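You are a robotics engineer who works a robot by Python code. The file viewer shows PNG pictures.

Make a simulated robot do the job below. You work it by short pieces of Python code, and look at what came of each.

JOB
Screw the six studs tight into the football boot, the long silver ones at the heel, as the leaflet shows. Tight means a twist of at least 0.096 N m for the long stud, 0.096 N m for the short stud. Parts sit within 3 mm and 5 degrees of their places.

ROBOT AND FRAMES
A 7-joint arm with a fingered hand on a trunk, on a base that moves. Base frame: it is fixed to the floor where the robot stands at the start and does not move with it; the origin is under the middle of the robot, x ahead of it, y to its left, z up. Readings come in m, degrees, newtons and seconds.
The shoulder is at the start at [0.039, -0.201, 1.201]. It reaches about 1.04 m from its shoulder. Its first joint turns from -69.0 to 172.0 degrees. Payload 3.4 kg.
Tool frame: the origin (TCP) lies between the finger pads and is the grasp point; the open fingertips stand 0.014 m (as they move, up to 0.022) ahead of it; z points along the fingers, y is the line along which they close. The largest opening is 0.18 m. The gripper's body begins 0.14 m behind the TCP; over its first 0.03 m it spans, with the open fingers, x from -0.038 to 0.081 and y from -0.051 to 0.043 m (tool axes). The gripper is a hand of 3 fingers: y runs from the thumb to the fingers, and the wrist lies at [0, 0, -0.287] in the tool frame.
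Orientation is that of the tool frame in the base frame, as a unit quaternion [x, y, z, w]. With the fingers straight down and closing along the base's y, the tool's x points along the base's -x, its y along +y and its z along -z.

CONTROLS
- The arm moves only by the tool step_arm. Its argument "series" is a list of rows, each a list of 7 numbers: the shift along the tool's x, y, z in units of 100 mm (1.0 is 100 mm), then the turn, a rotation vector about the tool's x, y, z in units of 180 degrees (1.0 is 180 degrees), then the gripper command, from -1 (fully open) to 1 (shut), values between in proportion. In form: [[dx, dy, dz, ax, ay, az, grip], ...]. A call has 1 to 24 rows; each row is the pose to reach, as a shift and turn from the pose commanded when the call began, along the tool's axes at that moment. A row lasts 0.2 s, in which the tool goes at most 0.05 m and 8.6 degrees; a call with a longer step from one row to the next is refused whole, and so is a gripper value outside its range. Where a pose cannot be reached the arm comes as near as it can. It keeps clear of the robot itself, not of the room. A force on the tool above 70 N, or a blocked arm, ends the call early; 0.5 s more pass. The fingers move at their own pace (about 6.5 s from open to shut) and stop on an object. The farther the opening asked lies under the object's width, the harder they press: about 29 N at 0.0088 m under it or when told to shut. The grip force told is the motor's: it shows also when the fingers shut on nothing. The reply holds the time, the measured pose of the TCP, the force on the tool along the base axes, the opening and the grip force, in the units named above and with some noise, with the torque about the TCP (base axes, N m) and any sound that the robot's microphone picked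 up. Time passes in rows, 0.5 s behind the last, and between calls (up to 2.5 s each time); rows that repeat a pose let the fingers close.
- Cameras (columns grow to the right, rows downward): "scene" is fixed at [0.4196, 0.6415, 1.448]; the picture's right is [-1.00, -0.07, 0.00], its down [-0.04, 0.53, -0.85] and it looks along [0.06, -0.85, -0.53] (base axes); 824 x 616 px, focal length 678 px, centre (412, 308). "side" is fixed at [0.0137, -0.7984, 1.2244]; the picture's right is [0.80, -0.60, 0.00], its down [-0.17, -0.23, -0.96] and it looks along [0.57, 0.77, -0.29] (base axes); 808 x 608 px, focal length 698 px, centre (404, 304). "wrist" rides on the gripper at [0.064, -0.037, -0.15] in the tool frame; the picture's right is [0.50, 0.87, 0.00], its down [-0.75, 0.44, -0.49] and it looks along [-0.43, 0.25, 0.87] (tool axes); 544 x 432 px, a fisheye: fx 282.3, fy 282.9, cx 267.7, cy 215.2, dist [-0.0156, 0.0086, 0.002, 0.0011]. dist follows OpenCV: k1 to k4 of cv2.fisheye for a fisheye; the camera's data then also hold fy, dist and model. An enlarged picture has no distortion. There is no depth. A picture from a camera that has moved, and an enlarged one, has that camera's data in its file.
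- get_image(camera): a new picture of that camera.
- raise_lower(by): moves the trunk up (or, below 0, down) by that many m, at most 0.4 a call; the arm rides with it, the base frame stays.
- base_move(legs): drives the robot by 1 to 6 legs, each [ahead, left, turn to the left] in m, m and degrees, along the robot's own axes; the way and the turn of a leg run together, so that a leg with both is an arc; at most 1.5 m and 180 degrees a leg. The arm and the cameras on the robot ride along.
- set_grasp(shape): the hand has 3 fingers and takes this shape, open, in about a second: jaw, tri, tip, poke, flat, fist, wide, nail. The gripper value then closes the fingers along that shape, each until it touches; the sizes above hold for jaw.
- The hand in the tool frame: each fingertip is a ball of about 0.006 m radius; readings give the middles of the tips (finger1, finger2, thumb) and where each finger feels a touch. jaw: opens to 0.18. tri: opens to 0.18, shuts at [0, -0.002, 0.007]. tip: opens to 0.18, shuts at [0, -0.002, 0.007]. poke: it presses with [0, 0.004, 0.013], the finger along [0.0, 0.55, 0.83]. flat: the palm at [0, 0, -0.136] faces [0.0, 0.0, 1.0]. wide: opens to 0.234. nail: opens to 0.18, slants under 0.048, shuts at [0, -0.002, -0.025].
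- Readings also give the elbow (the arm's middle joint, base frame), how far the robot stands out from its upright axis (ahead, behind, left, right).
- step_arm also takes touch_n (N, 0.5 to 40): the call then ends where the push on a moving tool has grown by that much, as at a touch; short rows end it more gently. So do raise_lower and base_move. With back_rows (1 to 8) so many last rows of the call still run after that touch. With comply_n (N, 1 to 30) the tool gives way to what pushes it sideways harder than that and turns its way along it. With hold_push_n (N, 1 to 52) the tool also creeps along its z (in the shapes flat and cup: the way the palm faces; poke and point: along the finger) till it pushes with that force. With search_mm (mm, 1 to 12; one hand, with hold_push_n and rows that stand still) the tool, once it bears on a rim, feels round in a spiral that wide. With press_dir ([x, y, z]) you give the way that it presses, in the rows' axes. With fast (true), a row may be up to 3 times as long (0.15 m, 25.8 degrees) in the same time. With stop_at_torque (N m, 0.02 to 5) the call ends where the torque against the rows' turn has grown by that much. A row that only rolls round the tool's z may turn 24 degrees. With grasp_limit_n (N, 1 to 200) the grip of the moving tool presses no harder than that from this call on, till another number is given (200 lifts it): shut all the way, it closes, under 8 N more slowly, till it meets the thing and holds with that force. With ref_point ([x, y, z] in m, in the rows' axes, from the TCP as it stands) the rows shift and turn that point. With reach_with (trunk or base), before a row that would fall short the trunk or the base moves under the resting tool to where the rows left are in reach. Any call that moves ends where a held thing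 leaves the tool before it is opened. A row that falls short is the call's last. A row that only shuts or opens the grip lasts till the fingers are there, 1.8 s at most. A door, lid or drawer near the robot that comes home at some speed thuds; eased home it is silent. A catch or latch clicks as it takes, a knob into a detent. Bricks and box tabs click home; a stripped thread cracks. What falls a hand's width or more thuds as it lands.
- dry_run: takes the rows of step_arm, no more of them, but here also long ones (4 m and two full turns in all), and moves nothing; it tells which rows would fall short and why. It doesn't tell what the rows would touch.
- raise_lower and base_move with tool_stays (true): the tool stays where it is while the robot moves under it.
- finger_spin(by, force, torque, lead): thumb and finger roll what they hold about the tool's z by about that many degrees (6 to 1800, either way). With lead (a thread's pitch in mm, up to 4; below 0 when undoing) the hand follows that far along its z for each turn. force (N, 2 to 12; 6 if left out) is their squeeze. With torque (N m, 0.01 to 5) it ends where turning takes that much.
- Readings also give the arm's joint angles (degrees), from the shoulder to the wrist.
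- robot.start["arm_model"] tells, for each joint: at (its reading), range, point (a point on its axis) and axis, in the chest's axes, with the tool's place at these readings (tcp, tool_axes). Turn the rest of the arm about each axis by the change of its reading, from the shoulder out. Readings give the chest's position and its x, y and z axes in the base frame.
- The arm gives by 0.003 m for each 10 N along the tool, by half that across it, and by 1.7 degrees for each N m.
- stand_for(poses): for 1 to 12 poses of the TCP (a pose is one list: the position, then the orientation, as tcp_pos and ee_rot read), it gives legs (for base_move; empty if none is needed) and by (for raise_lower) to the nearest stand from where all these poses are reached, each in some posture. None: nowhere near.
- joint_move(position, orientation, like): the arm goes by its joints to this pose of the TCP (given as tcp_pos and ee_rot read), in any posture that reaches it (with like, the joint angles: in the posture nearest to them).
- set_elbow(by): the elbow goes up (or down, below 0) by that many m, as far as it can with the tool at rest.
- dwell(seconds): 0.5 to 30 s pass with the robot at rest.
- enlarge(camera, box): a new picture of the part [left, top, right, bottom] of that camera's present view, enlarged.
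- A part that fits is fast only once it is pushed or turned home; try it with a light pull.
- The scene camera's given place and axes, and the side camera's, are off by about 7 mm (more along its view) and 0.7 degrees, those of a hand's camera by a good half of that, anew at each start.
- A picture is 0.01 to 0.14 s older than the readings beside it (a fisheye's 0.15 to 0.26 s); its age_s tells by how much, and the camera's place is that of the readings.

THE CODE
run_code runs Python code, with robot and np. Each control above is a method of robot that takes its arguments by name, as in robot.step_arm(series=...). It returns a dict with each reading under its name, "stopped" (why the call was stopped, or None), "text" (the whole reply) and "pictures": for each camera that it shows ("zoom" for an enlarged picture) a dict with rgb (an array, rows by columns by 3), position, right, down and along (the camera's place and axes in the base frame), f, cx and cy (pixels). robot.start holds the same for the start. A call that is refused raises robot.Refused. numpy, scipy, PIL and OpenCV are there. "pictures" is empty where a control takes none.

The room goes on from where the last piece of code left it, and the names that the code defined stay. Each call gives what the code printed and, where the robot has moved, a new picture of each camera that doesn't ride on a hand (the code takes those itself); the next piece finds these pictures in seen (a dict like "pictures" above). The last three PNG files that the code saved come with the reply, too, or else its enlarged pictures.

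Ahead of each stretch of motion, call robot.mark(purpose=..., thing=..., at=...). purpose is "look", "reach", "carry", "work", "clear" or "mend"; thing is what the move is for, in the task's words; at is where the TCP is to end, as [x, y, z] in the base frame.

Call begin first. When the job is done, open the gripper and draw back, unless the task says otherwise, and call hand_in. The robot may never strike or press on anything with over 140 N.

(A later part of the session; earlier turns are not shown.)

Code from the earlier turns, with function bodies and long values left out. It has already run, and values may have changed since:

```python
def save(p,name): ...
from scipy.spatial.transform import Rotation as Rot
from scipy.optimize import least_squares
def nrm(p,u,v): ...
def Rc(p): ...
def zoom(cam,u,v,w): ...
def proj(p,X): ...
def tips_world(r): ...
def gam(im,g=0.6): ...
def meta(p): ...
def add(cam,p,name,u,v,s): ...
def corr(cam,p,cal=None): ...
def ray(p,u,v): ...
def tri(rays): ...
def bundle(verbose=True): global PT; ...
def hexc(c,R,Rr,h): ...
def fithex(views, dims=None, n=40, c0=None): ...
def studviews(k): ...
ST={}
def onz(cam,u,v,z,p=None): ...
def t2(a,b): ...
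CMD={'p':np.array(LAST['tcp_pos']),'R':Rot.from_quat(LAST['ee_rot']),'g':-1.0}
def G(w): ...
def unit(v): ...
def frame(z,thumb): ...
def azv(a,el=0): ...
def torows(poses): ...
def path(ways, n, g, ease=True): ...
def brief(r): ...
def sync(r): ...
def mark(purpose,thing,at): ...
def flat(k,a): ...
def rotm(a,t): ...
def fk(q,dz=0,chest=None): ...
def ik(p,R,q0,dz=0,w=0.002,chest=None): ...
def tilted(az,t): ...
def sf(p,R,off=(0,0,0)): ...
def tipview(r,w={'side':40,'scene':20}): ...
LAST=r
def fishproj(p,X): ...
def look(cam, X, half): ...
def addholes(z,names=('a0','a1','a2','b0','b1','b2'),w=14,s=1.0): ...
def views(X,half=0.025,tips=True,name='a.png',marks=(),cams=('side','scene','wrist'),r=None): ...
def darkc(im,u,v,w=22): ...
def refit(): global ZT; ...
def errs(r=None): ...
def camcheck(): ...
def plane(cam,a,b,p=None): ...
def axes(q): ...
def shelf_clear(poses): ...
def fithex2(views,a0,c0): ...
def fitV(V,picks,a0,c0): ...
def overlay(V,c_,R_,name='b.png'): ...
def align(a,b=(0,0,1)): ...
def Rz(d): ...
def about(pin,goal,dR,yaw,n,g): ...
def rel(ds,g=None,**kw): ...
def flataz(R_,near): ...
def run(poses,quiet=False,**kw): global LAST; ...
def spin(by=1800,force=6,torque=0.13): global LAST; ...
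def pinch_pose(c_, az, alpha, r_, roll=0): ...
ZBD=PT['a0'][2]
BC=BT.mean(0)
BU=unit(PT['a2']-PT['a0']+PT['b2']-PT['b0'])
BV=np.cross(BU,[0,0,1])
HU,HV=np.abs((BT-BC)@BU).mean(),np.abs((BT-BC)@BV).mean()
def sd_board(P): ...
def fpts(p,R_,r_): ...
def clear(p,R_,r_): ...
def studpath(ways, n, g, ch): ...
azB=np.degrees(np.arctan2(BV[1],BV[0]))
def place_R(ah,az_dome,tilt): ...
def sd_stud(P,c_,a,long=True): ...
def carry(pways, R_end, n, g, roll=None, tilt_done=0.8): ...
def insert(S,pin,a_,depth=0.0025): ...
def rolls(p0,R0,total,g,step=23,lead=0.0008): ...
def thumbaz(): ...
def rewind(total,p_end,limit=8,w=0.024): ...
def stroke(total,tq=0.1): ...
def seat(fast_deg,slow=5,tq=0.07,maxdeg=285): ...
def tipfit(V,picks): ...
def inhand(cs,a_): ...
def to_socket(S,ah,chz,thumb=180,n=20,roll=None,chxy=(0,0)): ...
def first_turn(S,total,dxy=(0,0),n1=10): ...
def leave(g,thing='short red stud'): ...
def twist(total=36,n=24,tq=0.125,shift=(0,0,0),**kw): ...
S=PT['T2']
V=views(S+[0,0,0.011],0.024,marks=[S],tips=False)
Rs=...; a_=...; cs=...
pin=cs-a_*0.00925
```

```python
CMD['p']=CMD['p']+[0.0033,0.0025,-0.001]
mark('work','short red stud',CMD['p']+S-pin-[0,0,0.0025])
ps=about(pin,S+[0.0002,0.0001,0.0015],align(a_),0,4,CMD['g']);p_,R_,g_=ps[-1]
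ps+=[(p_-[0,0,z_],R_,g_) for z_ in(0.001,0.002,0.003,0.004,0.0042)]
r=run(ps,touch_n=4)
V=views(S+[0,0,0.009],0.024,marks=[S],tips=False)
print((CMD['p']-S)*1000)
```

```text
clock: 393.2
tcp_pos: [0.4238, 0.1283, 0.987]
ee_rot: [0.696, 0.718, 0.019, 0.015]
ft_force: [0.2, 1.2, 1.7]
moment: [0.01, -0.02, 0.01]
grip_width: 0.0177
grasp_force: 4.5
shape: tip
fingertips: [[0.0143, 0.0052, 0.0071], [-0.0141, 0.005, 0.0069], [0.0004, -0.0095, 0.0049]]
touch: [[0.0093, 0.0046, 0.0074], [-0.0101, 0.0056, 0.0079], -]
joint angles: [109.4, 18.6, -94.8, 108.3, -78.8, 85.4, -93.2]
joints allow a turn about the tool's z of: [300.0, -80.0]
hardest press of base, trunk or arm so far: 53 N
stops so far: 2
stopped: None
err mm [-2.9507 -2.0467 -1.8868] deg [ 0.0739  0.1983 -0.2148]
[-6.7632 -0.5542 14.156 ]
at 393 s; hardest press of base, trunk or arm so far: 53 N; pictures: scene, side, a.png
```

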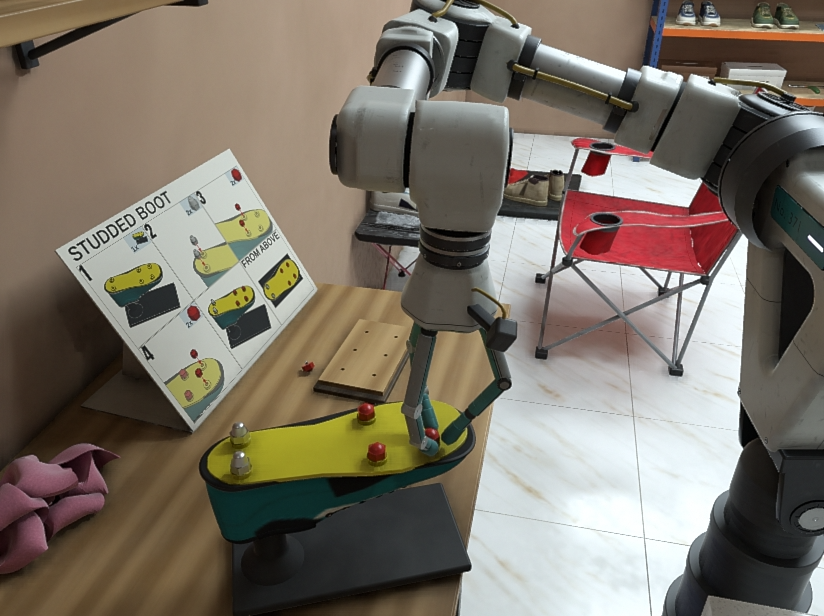

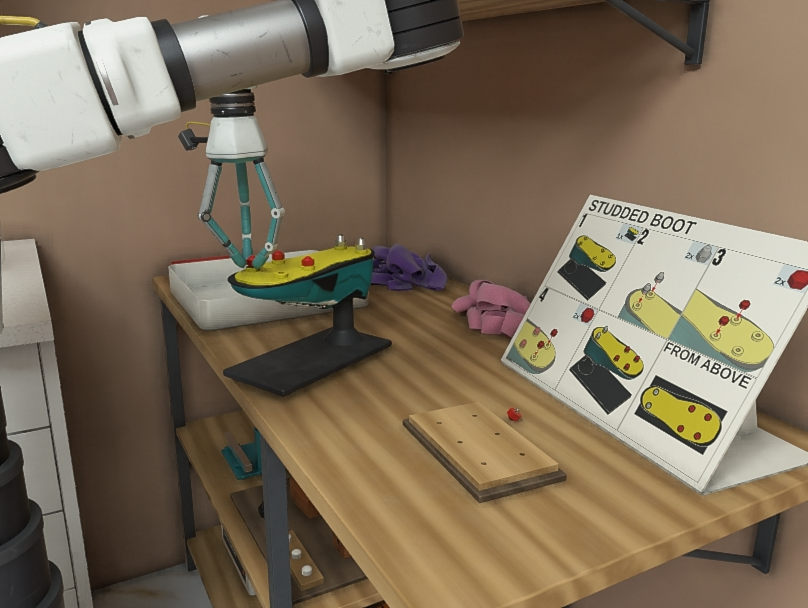

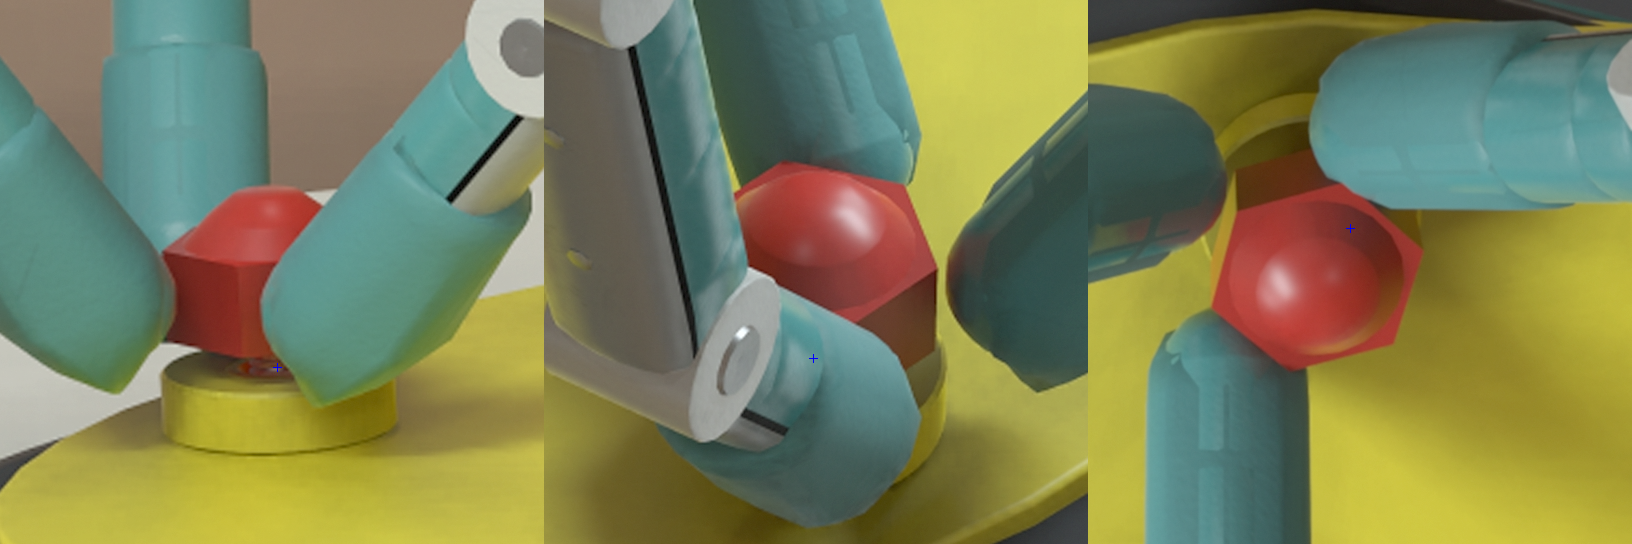

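```python
cs,Rs,a_=fitV(V,{'side':([(164,252),(243,265)],[(243,357)]),'scene':([(781,161),(905,184),(938,269)],[(938,348)])},[0,0,1],S+[0,0,0.0075])
pin=cs-a_*0.00925;print((cs-S)*1000,'pin',(pin-S)*1000);overlay(V,cs,Rs)
```

```text
centre [0.4335 0.1307 0.982 ] axis [0.0273 0.0315 0.9991] tilt 2.4 az 49.1 rms 1.36
in tool [2.068  9.4874 5.477 ] [ 0.0356  0.0764 -0.9964]
[-0.044  -0.2052  7.2656] pin [-0.2968 -0.4969 -1.9764]
at 393 s; hardest press of base, trunk or arm so far: 53 N; pictures: b.png
```

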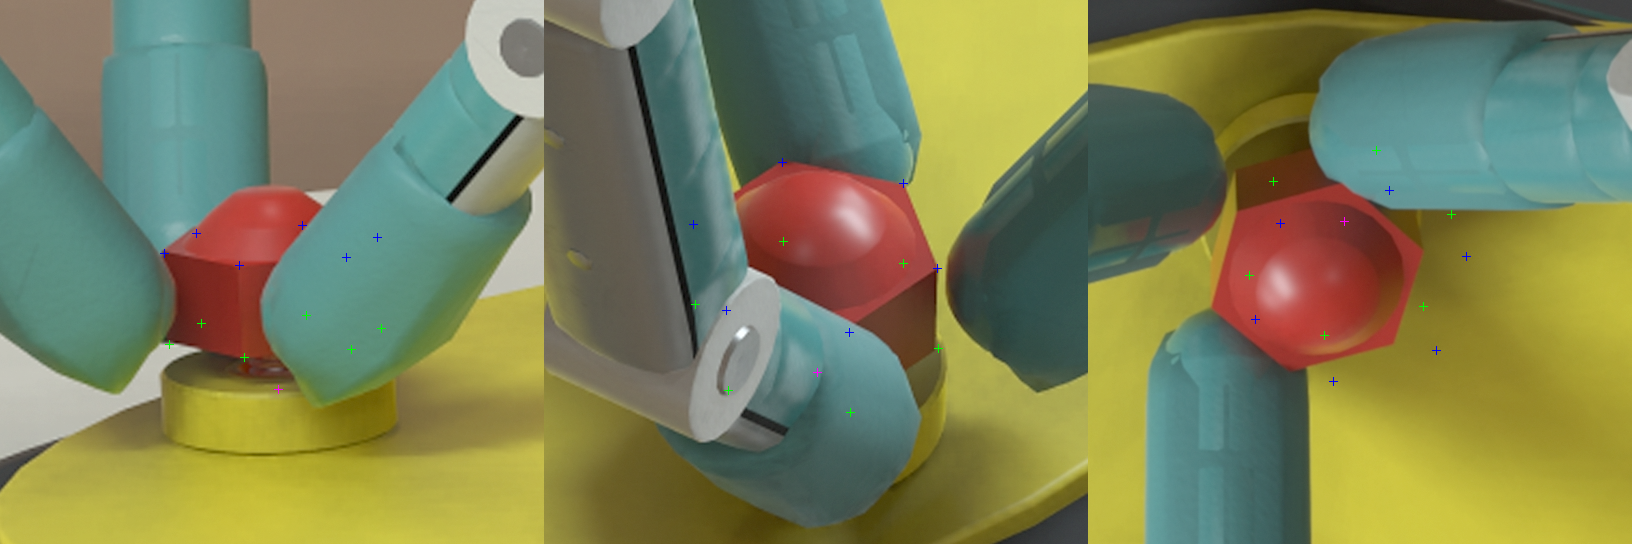

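```python
ta=thumbaz();off=CMD['p']-S;off1=np.array([off[0]+0.0004,off[1]+0.0002,off[2]])
A_=align(CMD['R'].apply([0,0,-1]))
angs=np.cumsum([6,7.5,8]+[16.5]*15+[8]);ps=[]
for i,a in enumerate(angs):
    t=min((i+1)/3,1)
    ps.append((S+Rz(-a).apply(off+(off1-off)*t)-[0,0,0.0008*a/360],Rz(-a)*Rot.from_rotvec(A_.as_rotvec()*t)*CMD['R'],CMD['g']))
print(angs[-1]);fa0=flataz(Rs,0)
try:
    r=run(ps,hold_push_n=1.5,stop_at_torque=0.1);done=angs[-1]
except robot.Refused as e:
    print(e);r=run([(S+Rz(-a).apply(off),Rz(-a)*CMD['R'],CMD['g']) for a in np.arange(1,25)*8.2],hold_push_n=1.5,stop_at_torque=0.1);done=24*8.2
V=views(S+[0,0,0.008],0.026,marks=[S],tips=False)
print(fa0,(fa0-done)%60,thumbaz())
```

```text
277.0
clock: 397.7
tcp_pos: [0.4308, 0.1206, 0.9852]
ee_rot: [0.044, 0.999, -0.001, -0.002]
ft_force: [-1.2, 0.6, 2.0]
moment: [0.01, -0.01, 0.03]
grip_width: 0.0177
grasp_force: 4.3
shape: tip
fingertips: [[0.0128, 0.001, 0.0056], [-0.0139, 0.0086, 0.0075], [0.0004, -0.0095, 0.0049]]
touch: [[0.0093, 0.0035, 0.0058], [-0.0107, 0.0071, 0.0069], -]
joint angles: [128.9, 15.0, -118.4, 106.9, -60.0, 66.1, 171.7]
joints allow a turn about the tool's z of: [30.0, -350.0]
hardest press of base, trunk or arm so far: 53 N
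stops so far: 2
stopped: None
err mm [-2.29   -3.942  -3.0712] deg [-0.1045  0.234  -0.0438]
18.049087528484762 41.04908752848473 -95.0
at 398 s; hardest press of base, trunk or arm so far: 53 N; pictures: scene, side, a.png
```

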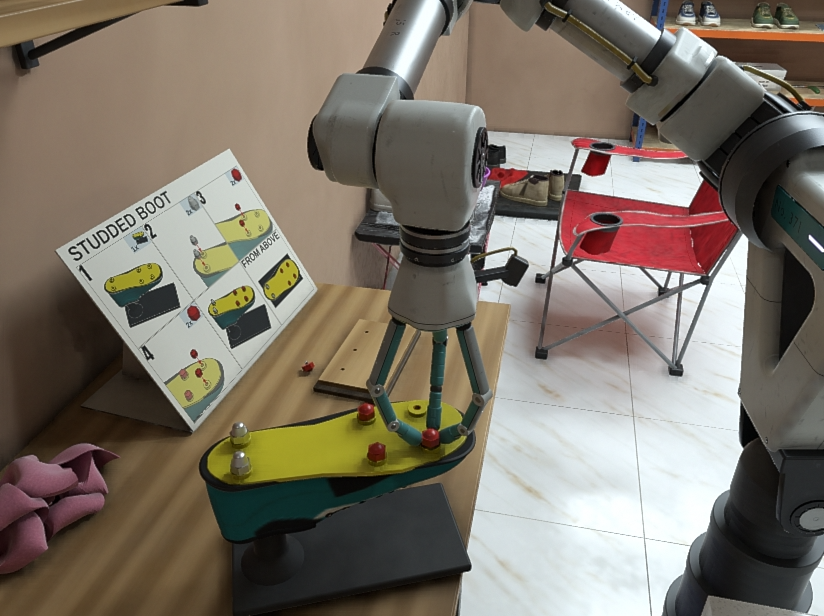

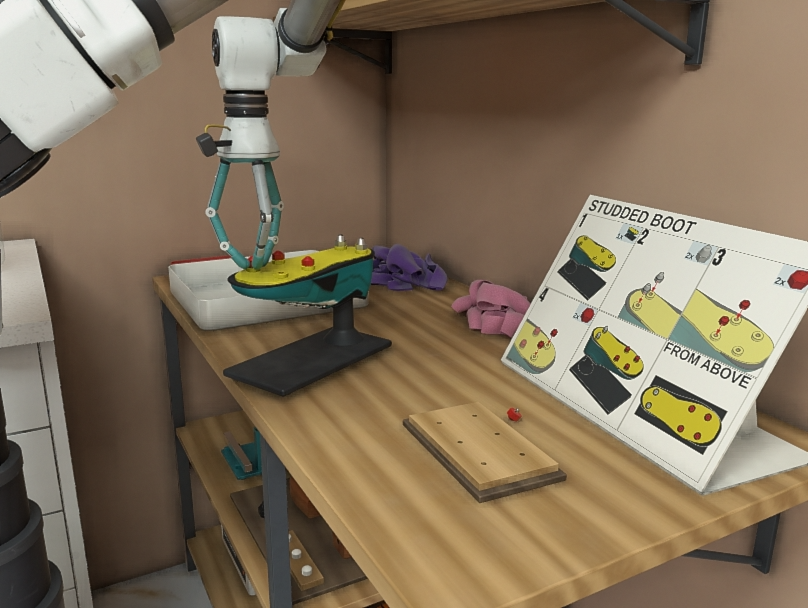

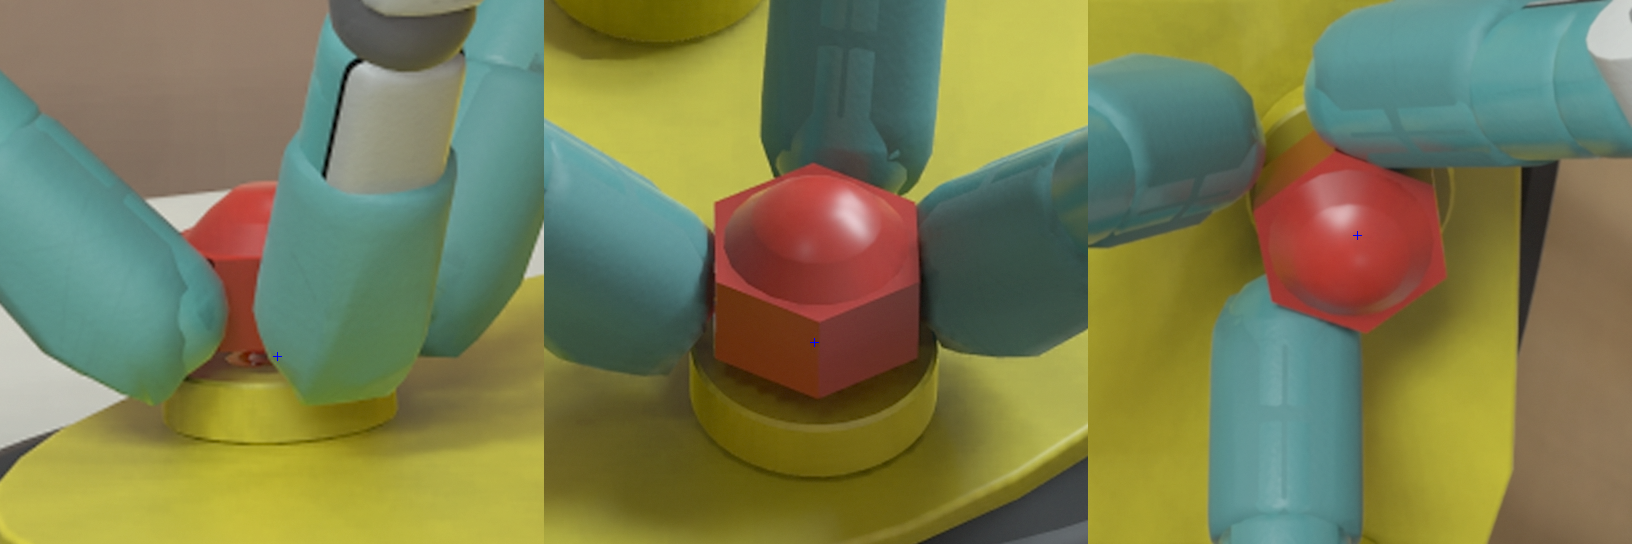

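```python
cs,Rs,a_=fitV(V,{'side':([(216,259)],[]),'scene':([(814,162),(917,201),(920,281),(819,321),(714,281),(714,202)],[(819,398),(918,358),(714,358)])},[0,0,1],S+[0,0,0.007])
print((cs-S)*1000,flataz(Rs,0));overlay(V,cs,Rs)
def fit_seated(V,picks,S):
    vs=[]
    for cam,(t,b) in picks.items():
        o=np.array([544*list(V).index(cam),0])-.5;vs.append((corr(cam,V[cam]),np.array(t).reshape(-1,2)-o,np.array(b).reshape(-1,2)-o))
    def f(x):
        T,B=hexc(S+[0,0,x[0]/1000],Rz(x[1]),.009815,.0085);res=[]
        for p,t,b in vs:
            for M,o in((T,t),(B,b)):
                q=proj(p,M)
                for u in o: d=q-u;res+=list(d[np.argmin((d**2).sum(1))])
        return np.array(res)
    s=min([least_squares(f,[h,a]) for a in range(0,60,15) for h in(4.3,7)],key=lambda s:s.cost)
    print('height',s.x[0],'flats',(s.x[1]+30)%60,'rms',np.sqrt(np.mean(s.fun**2)));return s.x[0],(s.x[1]+30)%60
h,fa=fit_seated(V,{'scene':([(814,162),(917,201),(920,281),(819,321),(714,281),(714,202)],[(819,398),(918,358),(714,358)])},S)
```

```text
centre [0.4335 0.1308 0.9817] axis [0.0086 0.0025 1.    ] tilt 0.5 az 16.1 rms 1.04
in tool [-1.8068 10.4274  3.421 ] [-0.0044  0.0011 -1.    ]
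[-0.0114 -0.079   7.0185] 3.837893921085339
height 7.0729195940978355 flats 3.9859930087584807 rms 1.010136323793523
at 398 s; hardest press of base, trunk or arm so far: 53 N; pictures: b.png
```

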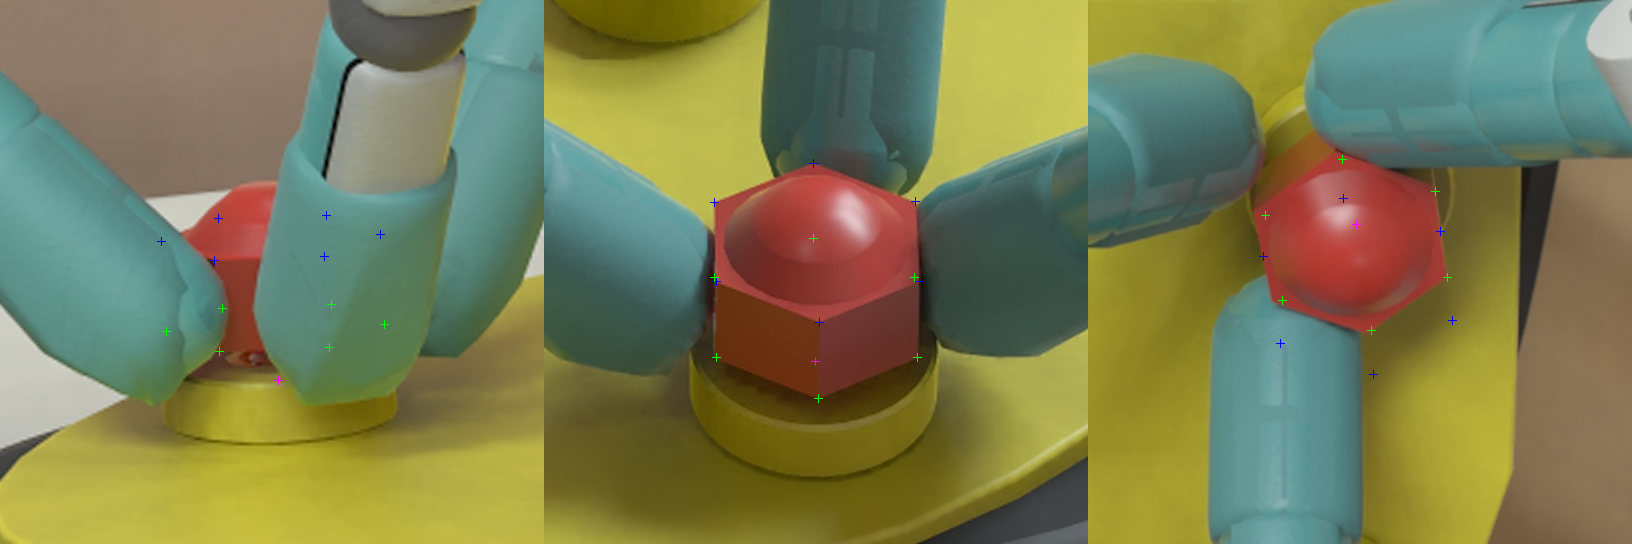

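```python
def recentre_rewind(S,fa,dxy,z):
    g=G(0.025);p0,R0=CMD['p'].copy(),CMD['R'];pe=np.r_[S[:2]+dxy,S[2]+z];ta=thumbaz();tot=flataz(Rz(fa-30),ta+310)-ta;print(tot)
    rs=rolls(pe,R0,-tot,g,lead=0)
    r=run([(p0,R0,g),(p0+(pe-p0)*0.6,R0,g),(pe,R0,g)]+rs+[(pe,rs[-1][1],1.0)],grasp_limit_n=8);return r
r=recentre_rewind(S,fa,(0.0002,0.0003),0.0146)
V=views(S+[0,0,0.008],0.026,marks=[S],r=dict(LAST,tcp_pos=CMD['p']))
```

```text
338.98599300875844
clock: 403.3
tcp_pos: [0.4312, 0.1267, 0.9882]
ee_rot: [0.226, 0.974, -0.003, 0.0]
ft_force: [0.7, -0.6, 0.3]
moment: [0.0, -0.04, 0.01]
grip_width: 0.0148
grasp_force: 5.8
shape: tip
fingertips: [[0.0133, 0.0073, 0.0065], [-0.0111, 0.0071, 0.0068], [-0.0001, -0.0141, 0.0063]]
touch: [[0.0089, 0.004, 0.0073], [-0.0076, 0.0049, 0.0071], [0.0013, -0.0093, 0.0069]]
joint angles: [102.1, 18.2, -87.9, 104.6, -81.3, 92.9, -157.2]
joints allow a turn about the tool's z of: [360.0, -10.0]
hardest press of base, trunk or arm so far: 53 N
stops so far: 2
stopped: None
err mm [-2.5139 -4.5009 -1.1308] deg [-0.335   0.0774 -0.1127]
at 403 s; hardest press of base, trunk or arm so far: 53 N; pictures: scene, side, a.png
```

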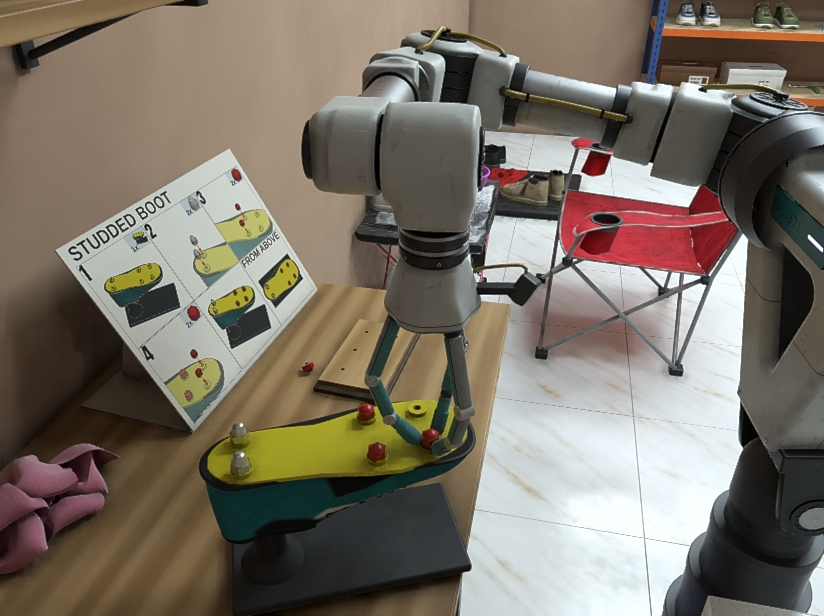

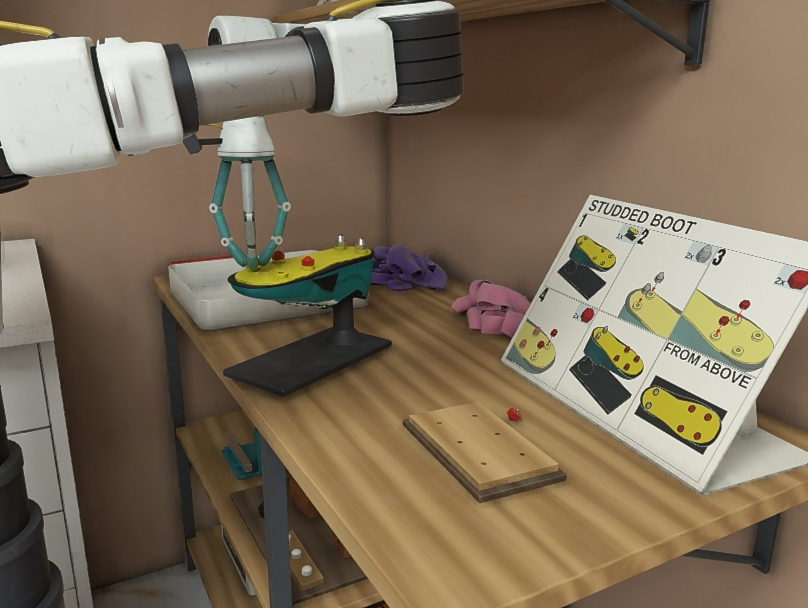

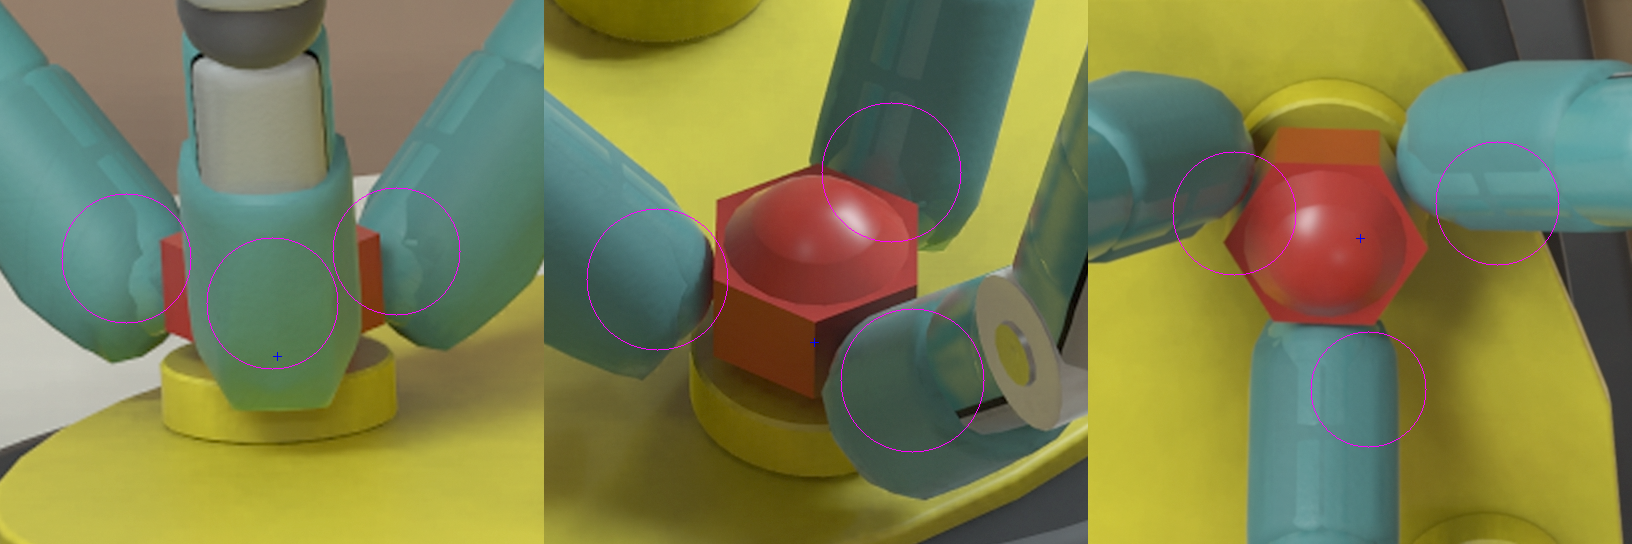

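```python
ok=True
for i in range(3):
    r=stroke(338)
    if r['stopped']: ok=False;break
    r=rewind(338,CMD['p']+[0,0,0.00042],limit=8 if i<2 else 13)
    if r['stopped']: ok=False;break
V=views(S+[0,0,0.008],0.026,marks=[S],tips=False)
```

```text
err mm [-1.7139 -4.5009 -0.9796] deg [-0.1226 -0.2251 -0.2282]
407.2 stroke 7.3 [0.3, 0.2, 2.4] [0.02, -0.02, 0.04] [128.1, 14.3, -117.4, 106.3, -60.8, 66.6, 171.8] [0.3906, -0.2031, 1.4007] None []
err mm [-1.8139 -4.0009 -1.0996] deg [ 0.0516  0.2234 -0.001 ]
412.6 grip 5.4 [[0.0077, 0.0049, 0.0067], [-0.0089, 0.0057, 0.0068], [-0.0002, -0.0103, 0.007]] [-0.4, -0.1, 0.1] [102.1, 18.4, -88.0, 104.7, -81.2, 92.5, -157.4] [0.4408, -0.2283, 1.2546] None
err mm [-2.1139 -4.1009 -0.6485] deg [-0.1146  0.004  -0.2282]
416.5 stroke 5.6 [-0.2, 0.8, -0.3] [0.01, 0.03, 0.06] [127.6, 14.5, -116.8, 106.2, -61.2, 67.2, 172.0] [0.3933, -0.202, 1.3972] None []
err mm [-3.1139 -4.1009 -3.2685] deg [ 0.1632  0.1974 -0.3358]
421.9 grip 8.0 [[0.0078, 0.0041, 0.0067], [-0.0092, 0.0051, 0.0075], [-0.0003, -0.0093, 0.0071]] [-0.4, -1.7, 0.7] [101.6, 18.4, -87.5, 104.9, -81.6, 93.0, -156.9] [0.4382, -0.2284, 1.2498] None
err mm [-1.5139 -3.9009 -3.1174] deg [ 0.008   0.2291 -0.1136]
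425.8 stroke 8.6 [-0.1, -2.7, 0.3] [0.04, 0.01, 0.04] [126.6, 14.8, -115.9, 106.0, -61.8, 67.9, 172.4] [0.3972, -0.205, 1.3934] None []
err mm [-2.2139 -3.7009 -2.8374] deg [-0.0859  0.1375 -0.001 ]
432.4 grip 13.5 [[0.0096, 0.0046, 0.0072], [-0.0085, 0.0052, 0.0075], [-0.0003, -0.0098, 0.0067]] [0.3, -2.2, 0.1] [101.2, 18.2, -87.1, 104.7, -82.0, 93.4, -157.1] [0.4405, -0.2251, 1.2493] None
at 432 s; hardest press of base, trunk or arm so far: 53 N; pictures: scene, side, a.png
```

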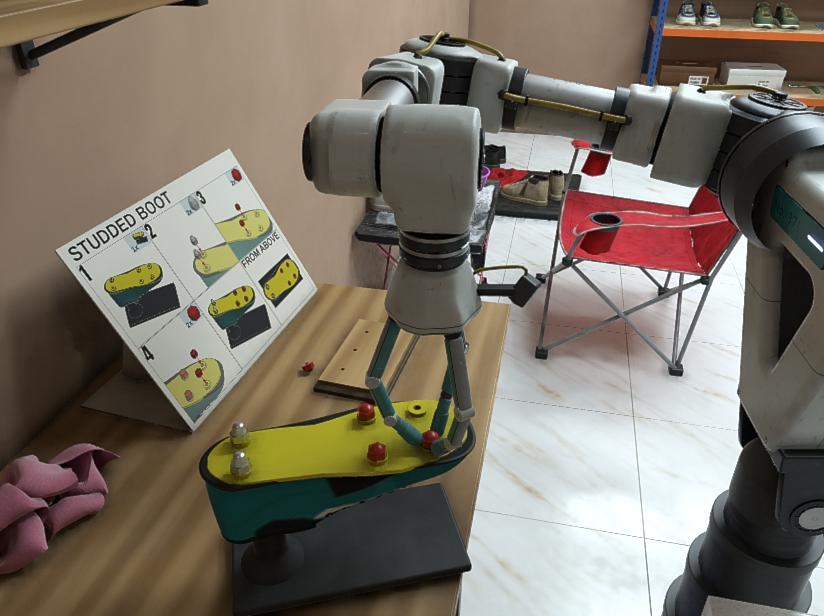

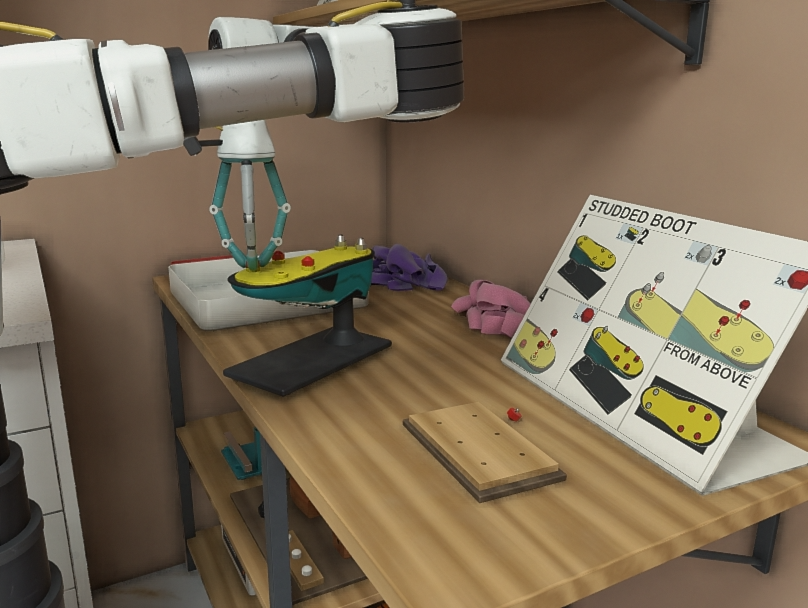

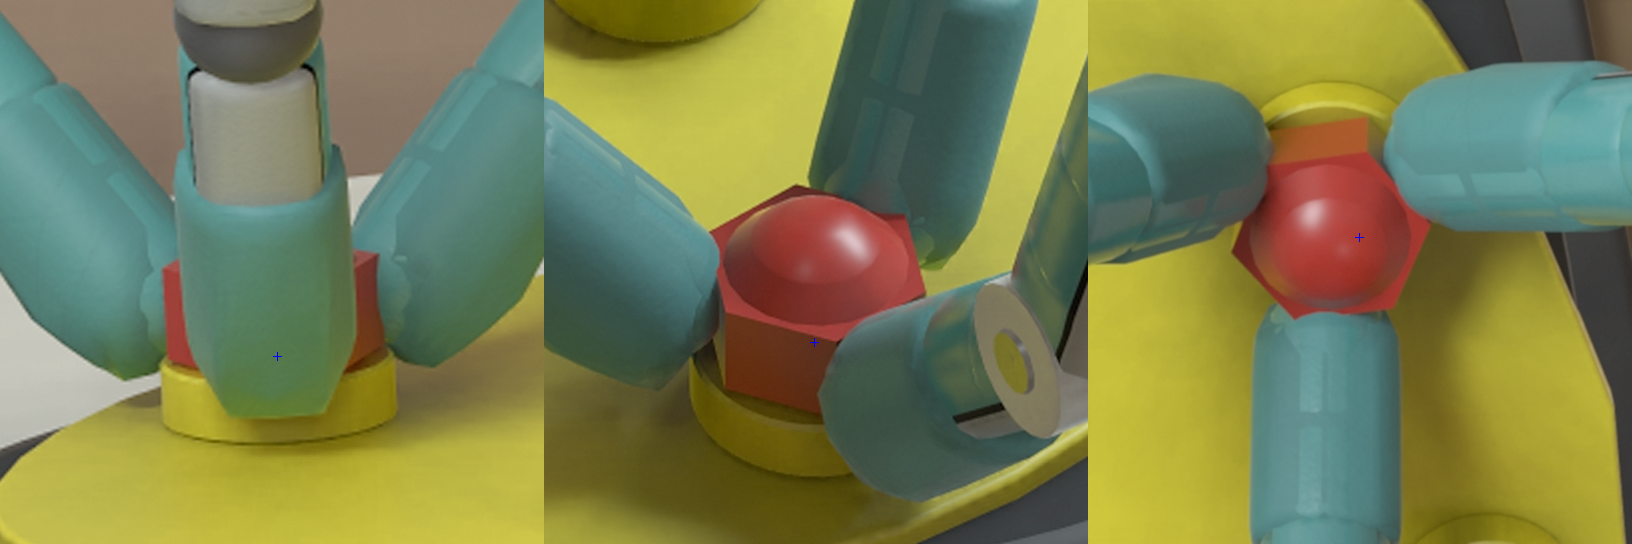

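```python
h,fa=fit_seated(V,{'side':([(164,267),(377,254)],[]),'scene':([(797,184),(905,215),(925,294),(724,314)],[(725,390)])},S)
left=(h-4.25)/0.8*360;print(left)
r=seat(left-95,slow=6,tq=0.115,maxdeg=335)
if not r['stopped']:
    m=max(r['moment'][2],0)
    if m<0.05: r=twist(total=72,n=20,tq=0.125)
V=views(S+[0,0,0.008],0.026,marks=[S],tips=False)
```

```text
height 4.643277435725663 flats 12.084658901563994 rms 1.4861478430897475
176.97484607654835
clock: 437.6
tcp_pos: [0.4314, 0.1279, 0.985]
ee_rot: [0.972, -0.236, -0.002, -0.001]
ft_force: [-0.7, 1.1, 0.1]
moment: [0.03, -0.04, 0.1]
grip_width: 0.0163
grasp_force: 13.5
shape: tip
fingertips: [[0.0133, 0.005, 0.0071], [-0.0097, 0.0073, 0.0068], [-0.0003, -0.0132, 0.0062]]
touch: [[0.0092, 0.004, 0.0069], [-0.0075, 0.0058, 0.007], [0.0002, -0.0088, 0.0055]]
joint angles: [111.1, 18.3, -98.6, 105.1, -74.8, 83.0, 21.9]
joints allow a turn about the tool's z of: [180.0, -190.0]
hardest press of base, trunk or arm so far: 53 N
stops so far: 2
stopped in row 22: the torque grew by the amount asked; the commanded pose is now the measured one
stopped: stopped in row 22: the torque grew by the amount asked; the commanded pose is now the measured one
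err mm [-2.3139 -3.3009 -3.3374] deg [ 0.1989  0.1636 20.6943]
SYNCED stopped in row 22: the torque grew by the amount asked; the commanded pose is now the measured one
turned 181.2805944594622
at 438 s; hardest press of base, trunk or arm so far: 53 N; pictures: scene, side, a.png
```

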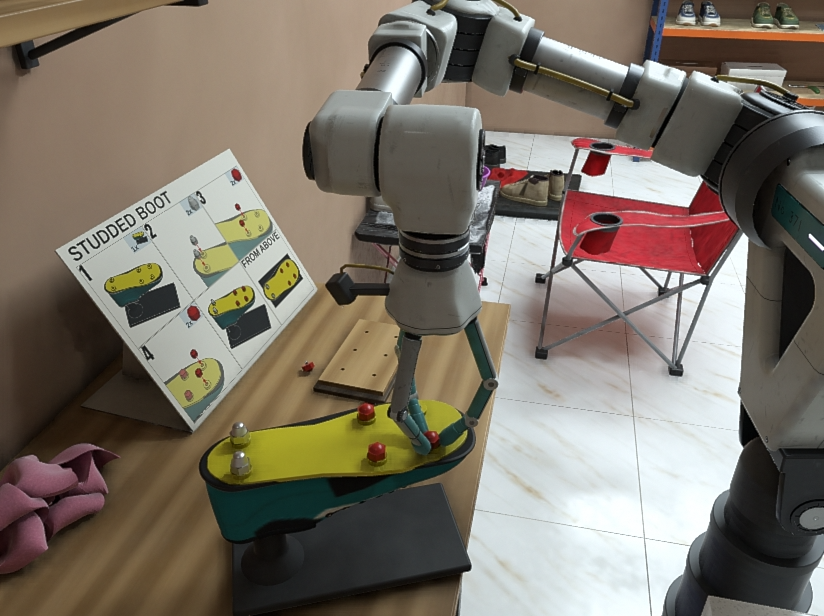

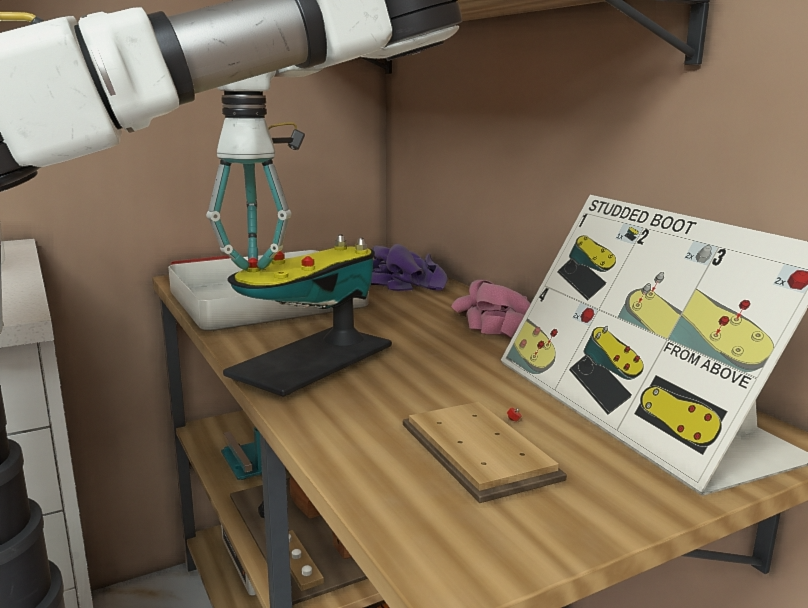

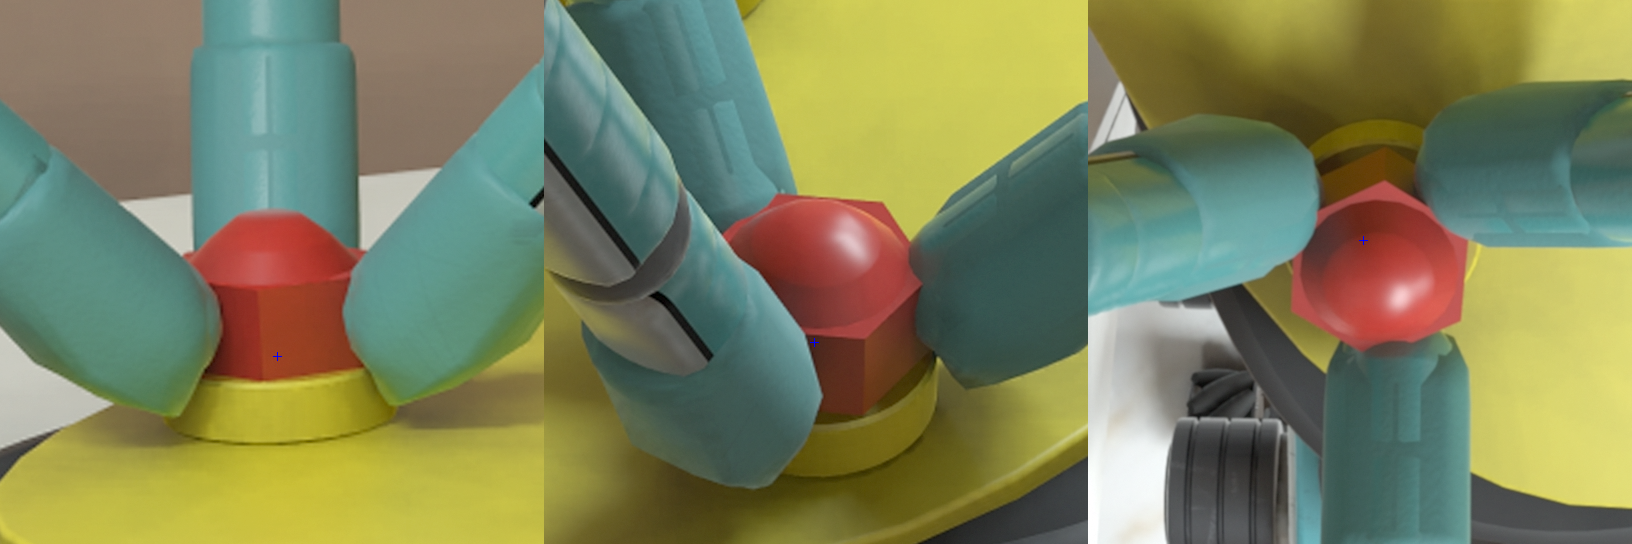

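```python
h,fa=fit_seated(V,{'side':([(259,289)],[(260,381)]),'scene':([(777,194),(884,202),(921,283),(864,338)],[(864,414)])},S)
p0,R0=CMD['p'].copy(),CMD['R']
r=run([(p0,R0*Rz(a),1.0) for a in(1.5,3,4.5,6,6)])
V=views(S+[0,0,0.008],0.026,marks=[S],tips=False)
```

```text
height 4.365566068890191 flats 25.821806591831304 rms 4.165948513909718
clock: 438.8
tcp_pos: [0.4313, 0.1274, 0.9852]
ee_rot: [0.959, -0.282, -0.002, -0.002]
ft_force: [-0.6, 0.0, -0.6]
moment: [-0.01, -0.02, 0.19]
grip_width: 0.0155
grasp_force: 12.4
shape: tip
fingertips: [[0.0114, 0.0068, 0.0072], [-0.0113, 0.0068, 0.0062], [0.0, -0.013, 0.0081]]
touch: [[0.0079, 0.0048, 0.007], [-0.009, 0.0046, 0.0068], [-0.0007, -0.01, 0.0076]]
joint angles: [111.3, 18.4, -98.8, 105.2, -74.6, 82.7, 27.2]
joints allow a turn about the tool's z of: [180.0, -200.0]
hardest press of base, trunk or arm so far: 53 N
stops so far: 2
stopped: None
err mm [-2.4139 -3.8009 -3.1374] deg [ 0.1208 -0.0424  0.5216]
at 439 s; hardest press of base, trunk or arm so far: 53 N; pictures: scene, side, a.png
```

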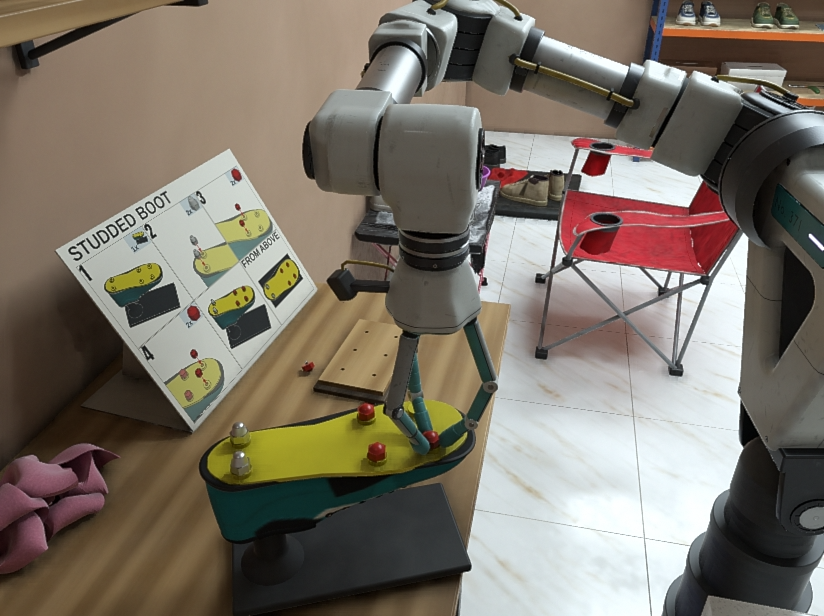

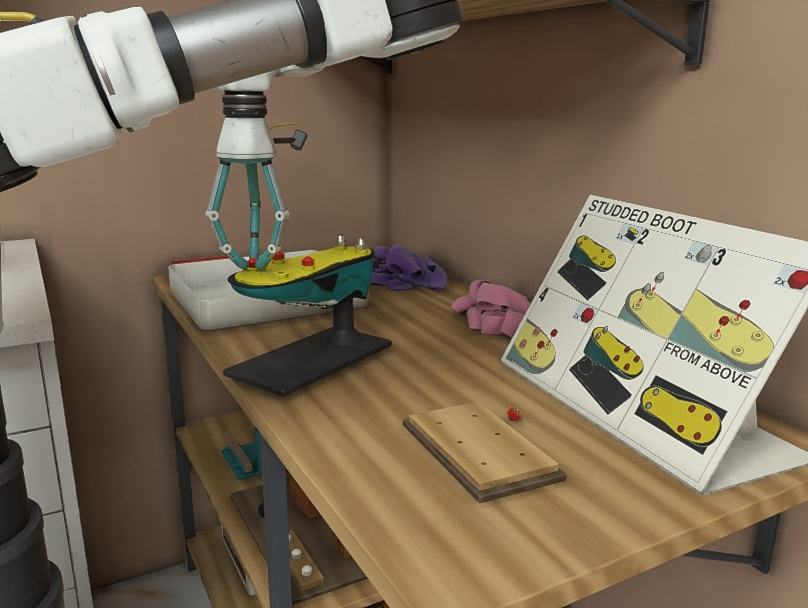

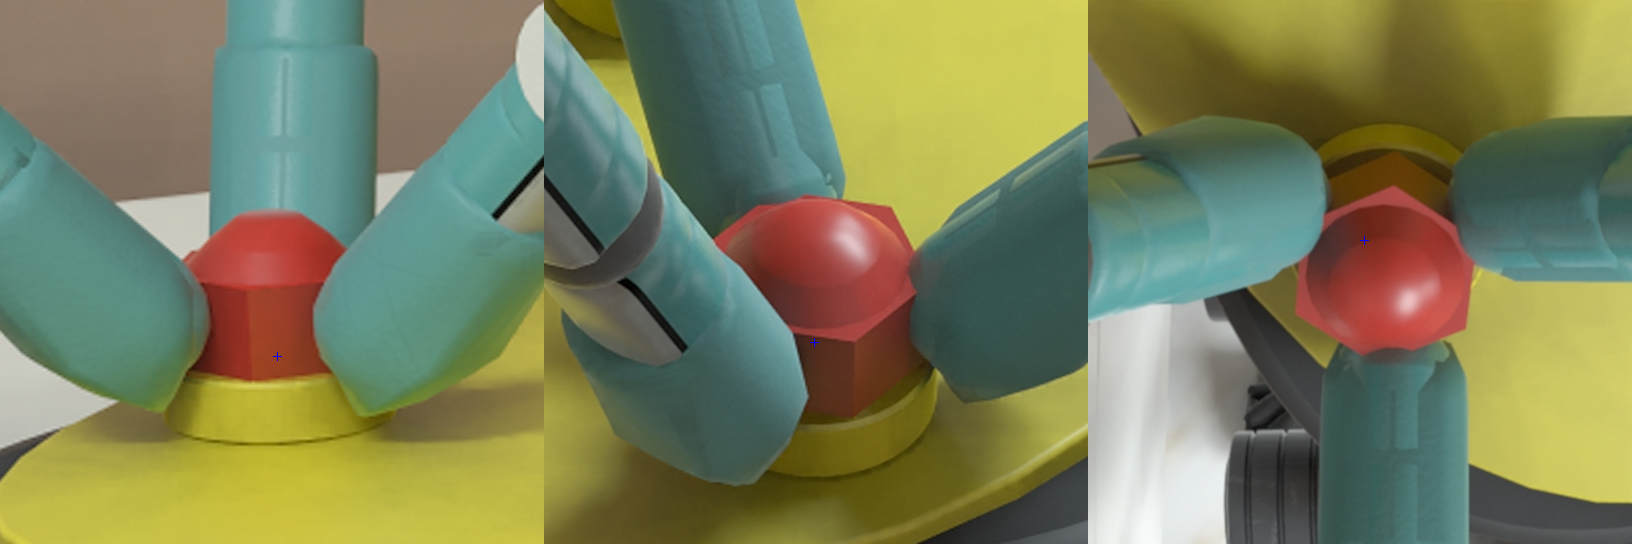

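```python
c,R=ST['R4'];ax=R.apply([0,0,1]);azS=np.degrees(np.arctan2(ax[1],ax[0]))
for al in(36,40,44,48,52):
    for dp in(0,-5,-10):
        p_,R_=pinch_pose(c-ax*0.0008,azS+dp,al,0.021);x=R_.apply([1,0,0])
        print(al,dp,np.round(clear(p_,R_,0.021),1).tolist(),'s %.1f'%(15.8*x@ax))
Vr=views(c,0.02,tips=False,cams=('side','scene'));overlay(Vr,c,R,'a.png')
cq=BC-BV*(HV-0.011)+BU*0.028;cq[2]=ZBD+0.0098
pp,Rp=pinch_pose(c-ax*0.0008,azS-5,44,0.021)
for az2 in(azB+180,azB+195):
    p2,R2_=pinch_pose(cq,az2,-5,0.014);p3,R3_=pinch_pose(cq,az2,79,0.021)
    print(az2,clear(p3,R3_,0.021),robot.dry_run(series=torows([(CMD['p']+[0,0,.025],CMD['R'],0),(pp+[0,0,0.1],Rp,0),(pp,Rp,0),(pp+[0,0,.04],Rp,0),(p2,R2_,0),(p3,R3_,0),(p3+[0,0,.04],R3_,0)]))['text'])
q=np.array(LAST['joint angles'])
for p_,R_ in((pp,Rp),(p2,R2_),(p3,R3_)):
    q,e=ik(p_,R_,q,w=0.01);A=axes(q);w=fk(q)[2][5];print(q.round(0),'%.3f'%e,'elbow',fk(q)[2][3],'wrist',w,'end',w-A[5]*0.09)
```

```text
36 0 [[0.0, 0.0, 21.9], [0.1, 21.9, 50.1]] s -0.0
36 -5 [[0.0, 0.0, 21.9], [-1.6, 25.5, 49.1]] s 0.8
36 -10 [[0.0, 0.0, 21.9], [-3.0, 29.2, 47.8]] s 1.6
40 0 [[0.1, 0.1, 23.6], [-0.5, 19.8, 49.6]] s -0.0
40 -5 [[0.1, 0.1, 23.6], [-2.1, 23.5, 48.6]] s 0.8
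40 -10 [[0.1, 0.1, 23.6], [-3.5, 27.4, 47.4]] s 1.6
44 0 [[0.2, 0.2, 25.3], [-1.5, 17.9, 49.0]] s -0.0
44 -5 [[0.2, 0.2, 25.3], [-2.5, 21.7, 48.0]] s 0.8
44 -10 [[0.2, 0.2, 25.3], [-3.9, 25.7, 47.0]] s 1.6
48 0 [[0.4, 0.4, 26.8], [-3.7, 16.0, 48.3]] s -0.0
48 -5 [[0.4, 0.4, 26.8], [-3.7, 20.1, 47.5]] s 0.8
48 -10 [[0.4, 0.4, 26.8], [-4.2, 24.2, 46.5]] s 1.6
52 0 [[0.6, 0.6, 28.3], [-6.1, 14.4, 47.6]] s -0.0
52 -5 [[0.6, 0.6, 28.3], [-6.1, 18.6, 46.8]] s 0.8
52 -10 [[0.6, 0.6, 28.3], [-6.1, 22.9, 45.9]] s 1.6
167.3534466978007 (array([ 9.0432,  9.0432, 52.6036]), array([ 0.7336,  0.7336, 34.8157])) would fall short: row 6, 7 (row 6: joint 4, 5 at its end (1 is at the shoulder); short by 0.005 m and 31.0 degrees; another posture of the arm reaches the last pose; with reach_with the robot looks for a place from which the rows are in reach)
fingertips at the last pose, as now bent (base frame): [[0.506, -0.221, 0.87], [0.511, -0.2, 0.87], [0.513, -0.212, 0.89]]
182.3534466978007 (array([ 9.0432,  9.0432, 52.6036]), array([-1.024 ,  0.7336, 34.8157])) would fall short: row 6 (row 6: joint 5 at its end (1 is at the shoulder); short by 0.005 m and 30.0 degrees; another posture of the arm reaches the last pose; with reach_with the robot looks for a place from which the rows are in reach)
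fingertips at the last pose, as now bent (base frame): [[0.509, -0.222, 0.87], [0.508, -0.2, 0.87], [0.513, -0.21, 0.89]]
[  94.   42. -111.  105. -136.   88.  117.] 0.001 elbow [ 0.3783 -0.3644  1.1937] wrist [ 0.5021 -0.0703  1.0299] end [ 0.5719 -0.0822  1.0855]
[ 89.  60. -96.  98. -91.  84.  35.] 0.000 elbow [ 0.2895 -0.4479  1.181 ] wrist [ 0.5441 -0.2051  1.1214] end [ 0.5989 -0.2764  1.1169]
[ 126.  131. -147.  139. -164.   17.   41.] 0.820 elbow [-0.1157 -0.4327  1.0523] wrist [ 0.206  -0.2902  0.9705] end [ 0.2331 -0.3565  1.0251]
at 439 s; hardest press of base, trunk or arm so far: 53 N; pictures: scene, side, a.png
```

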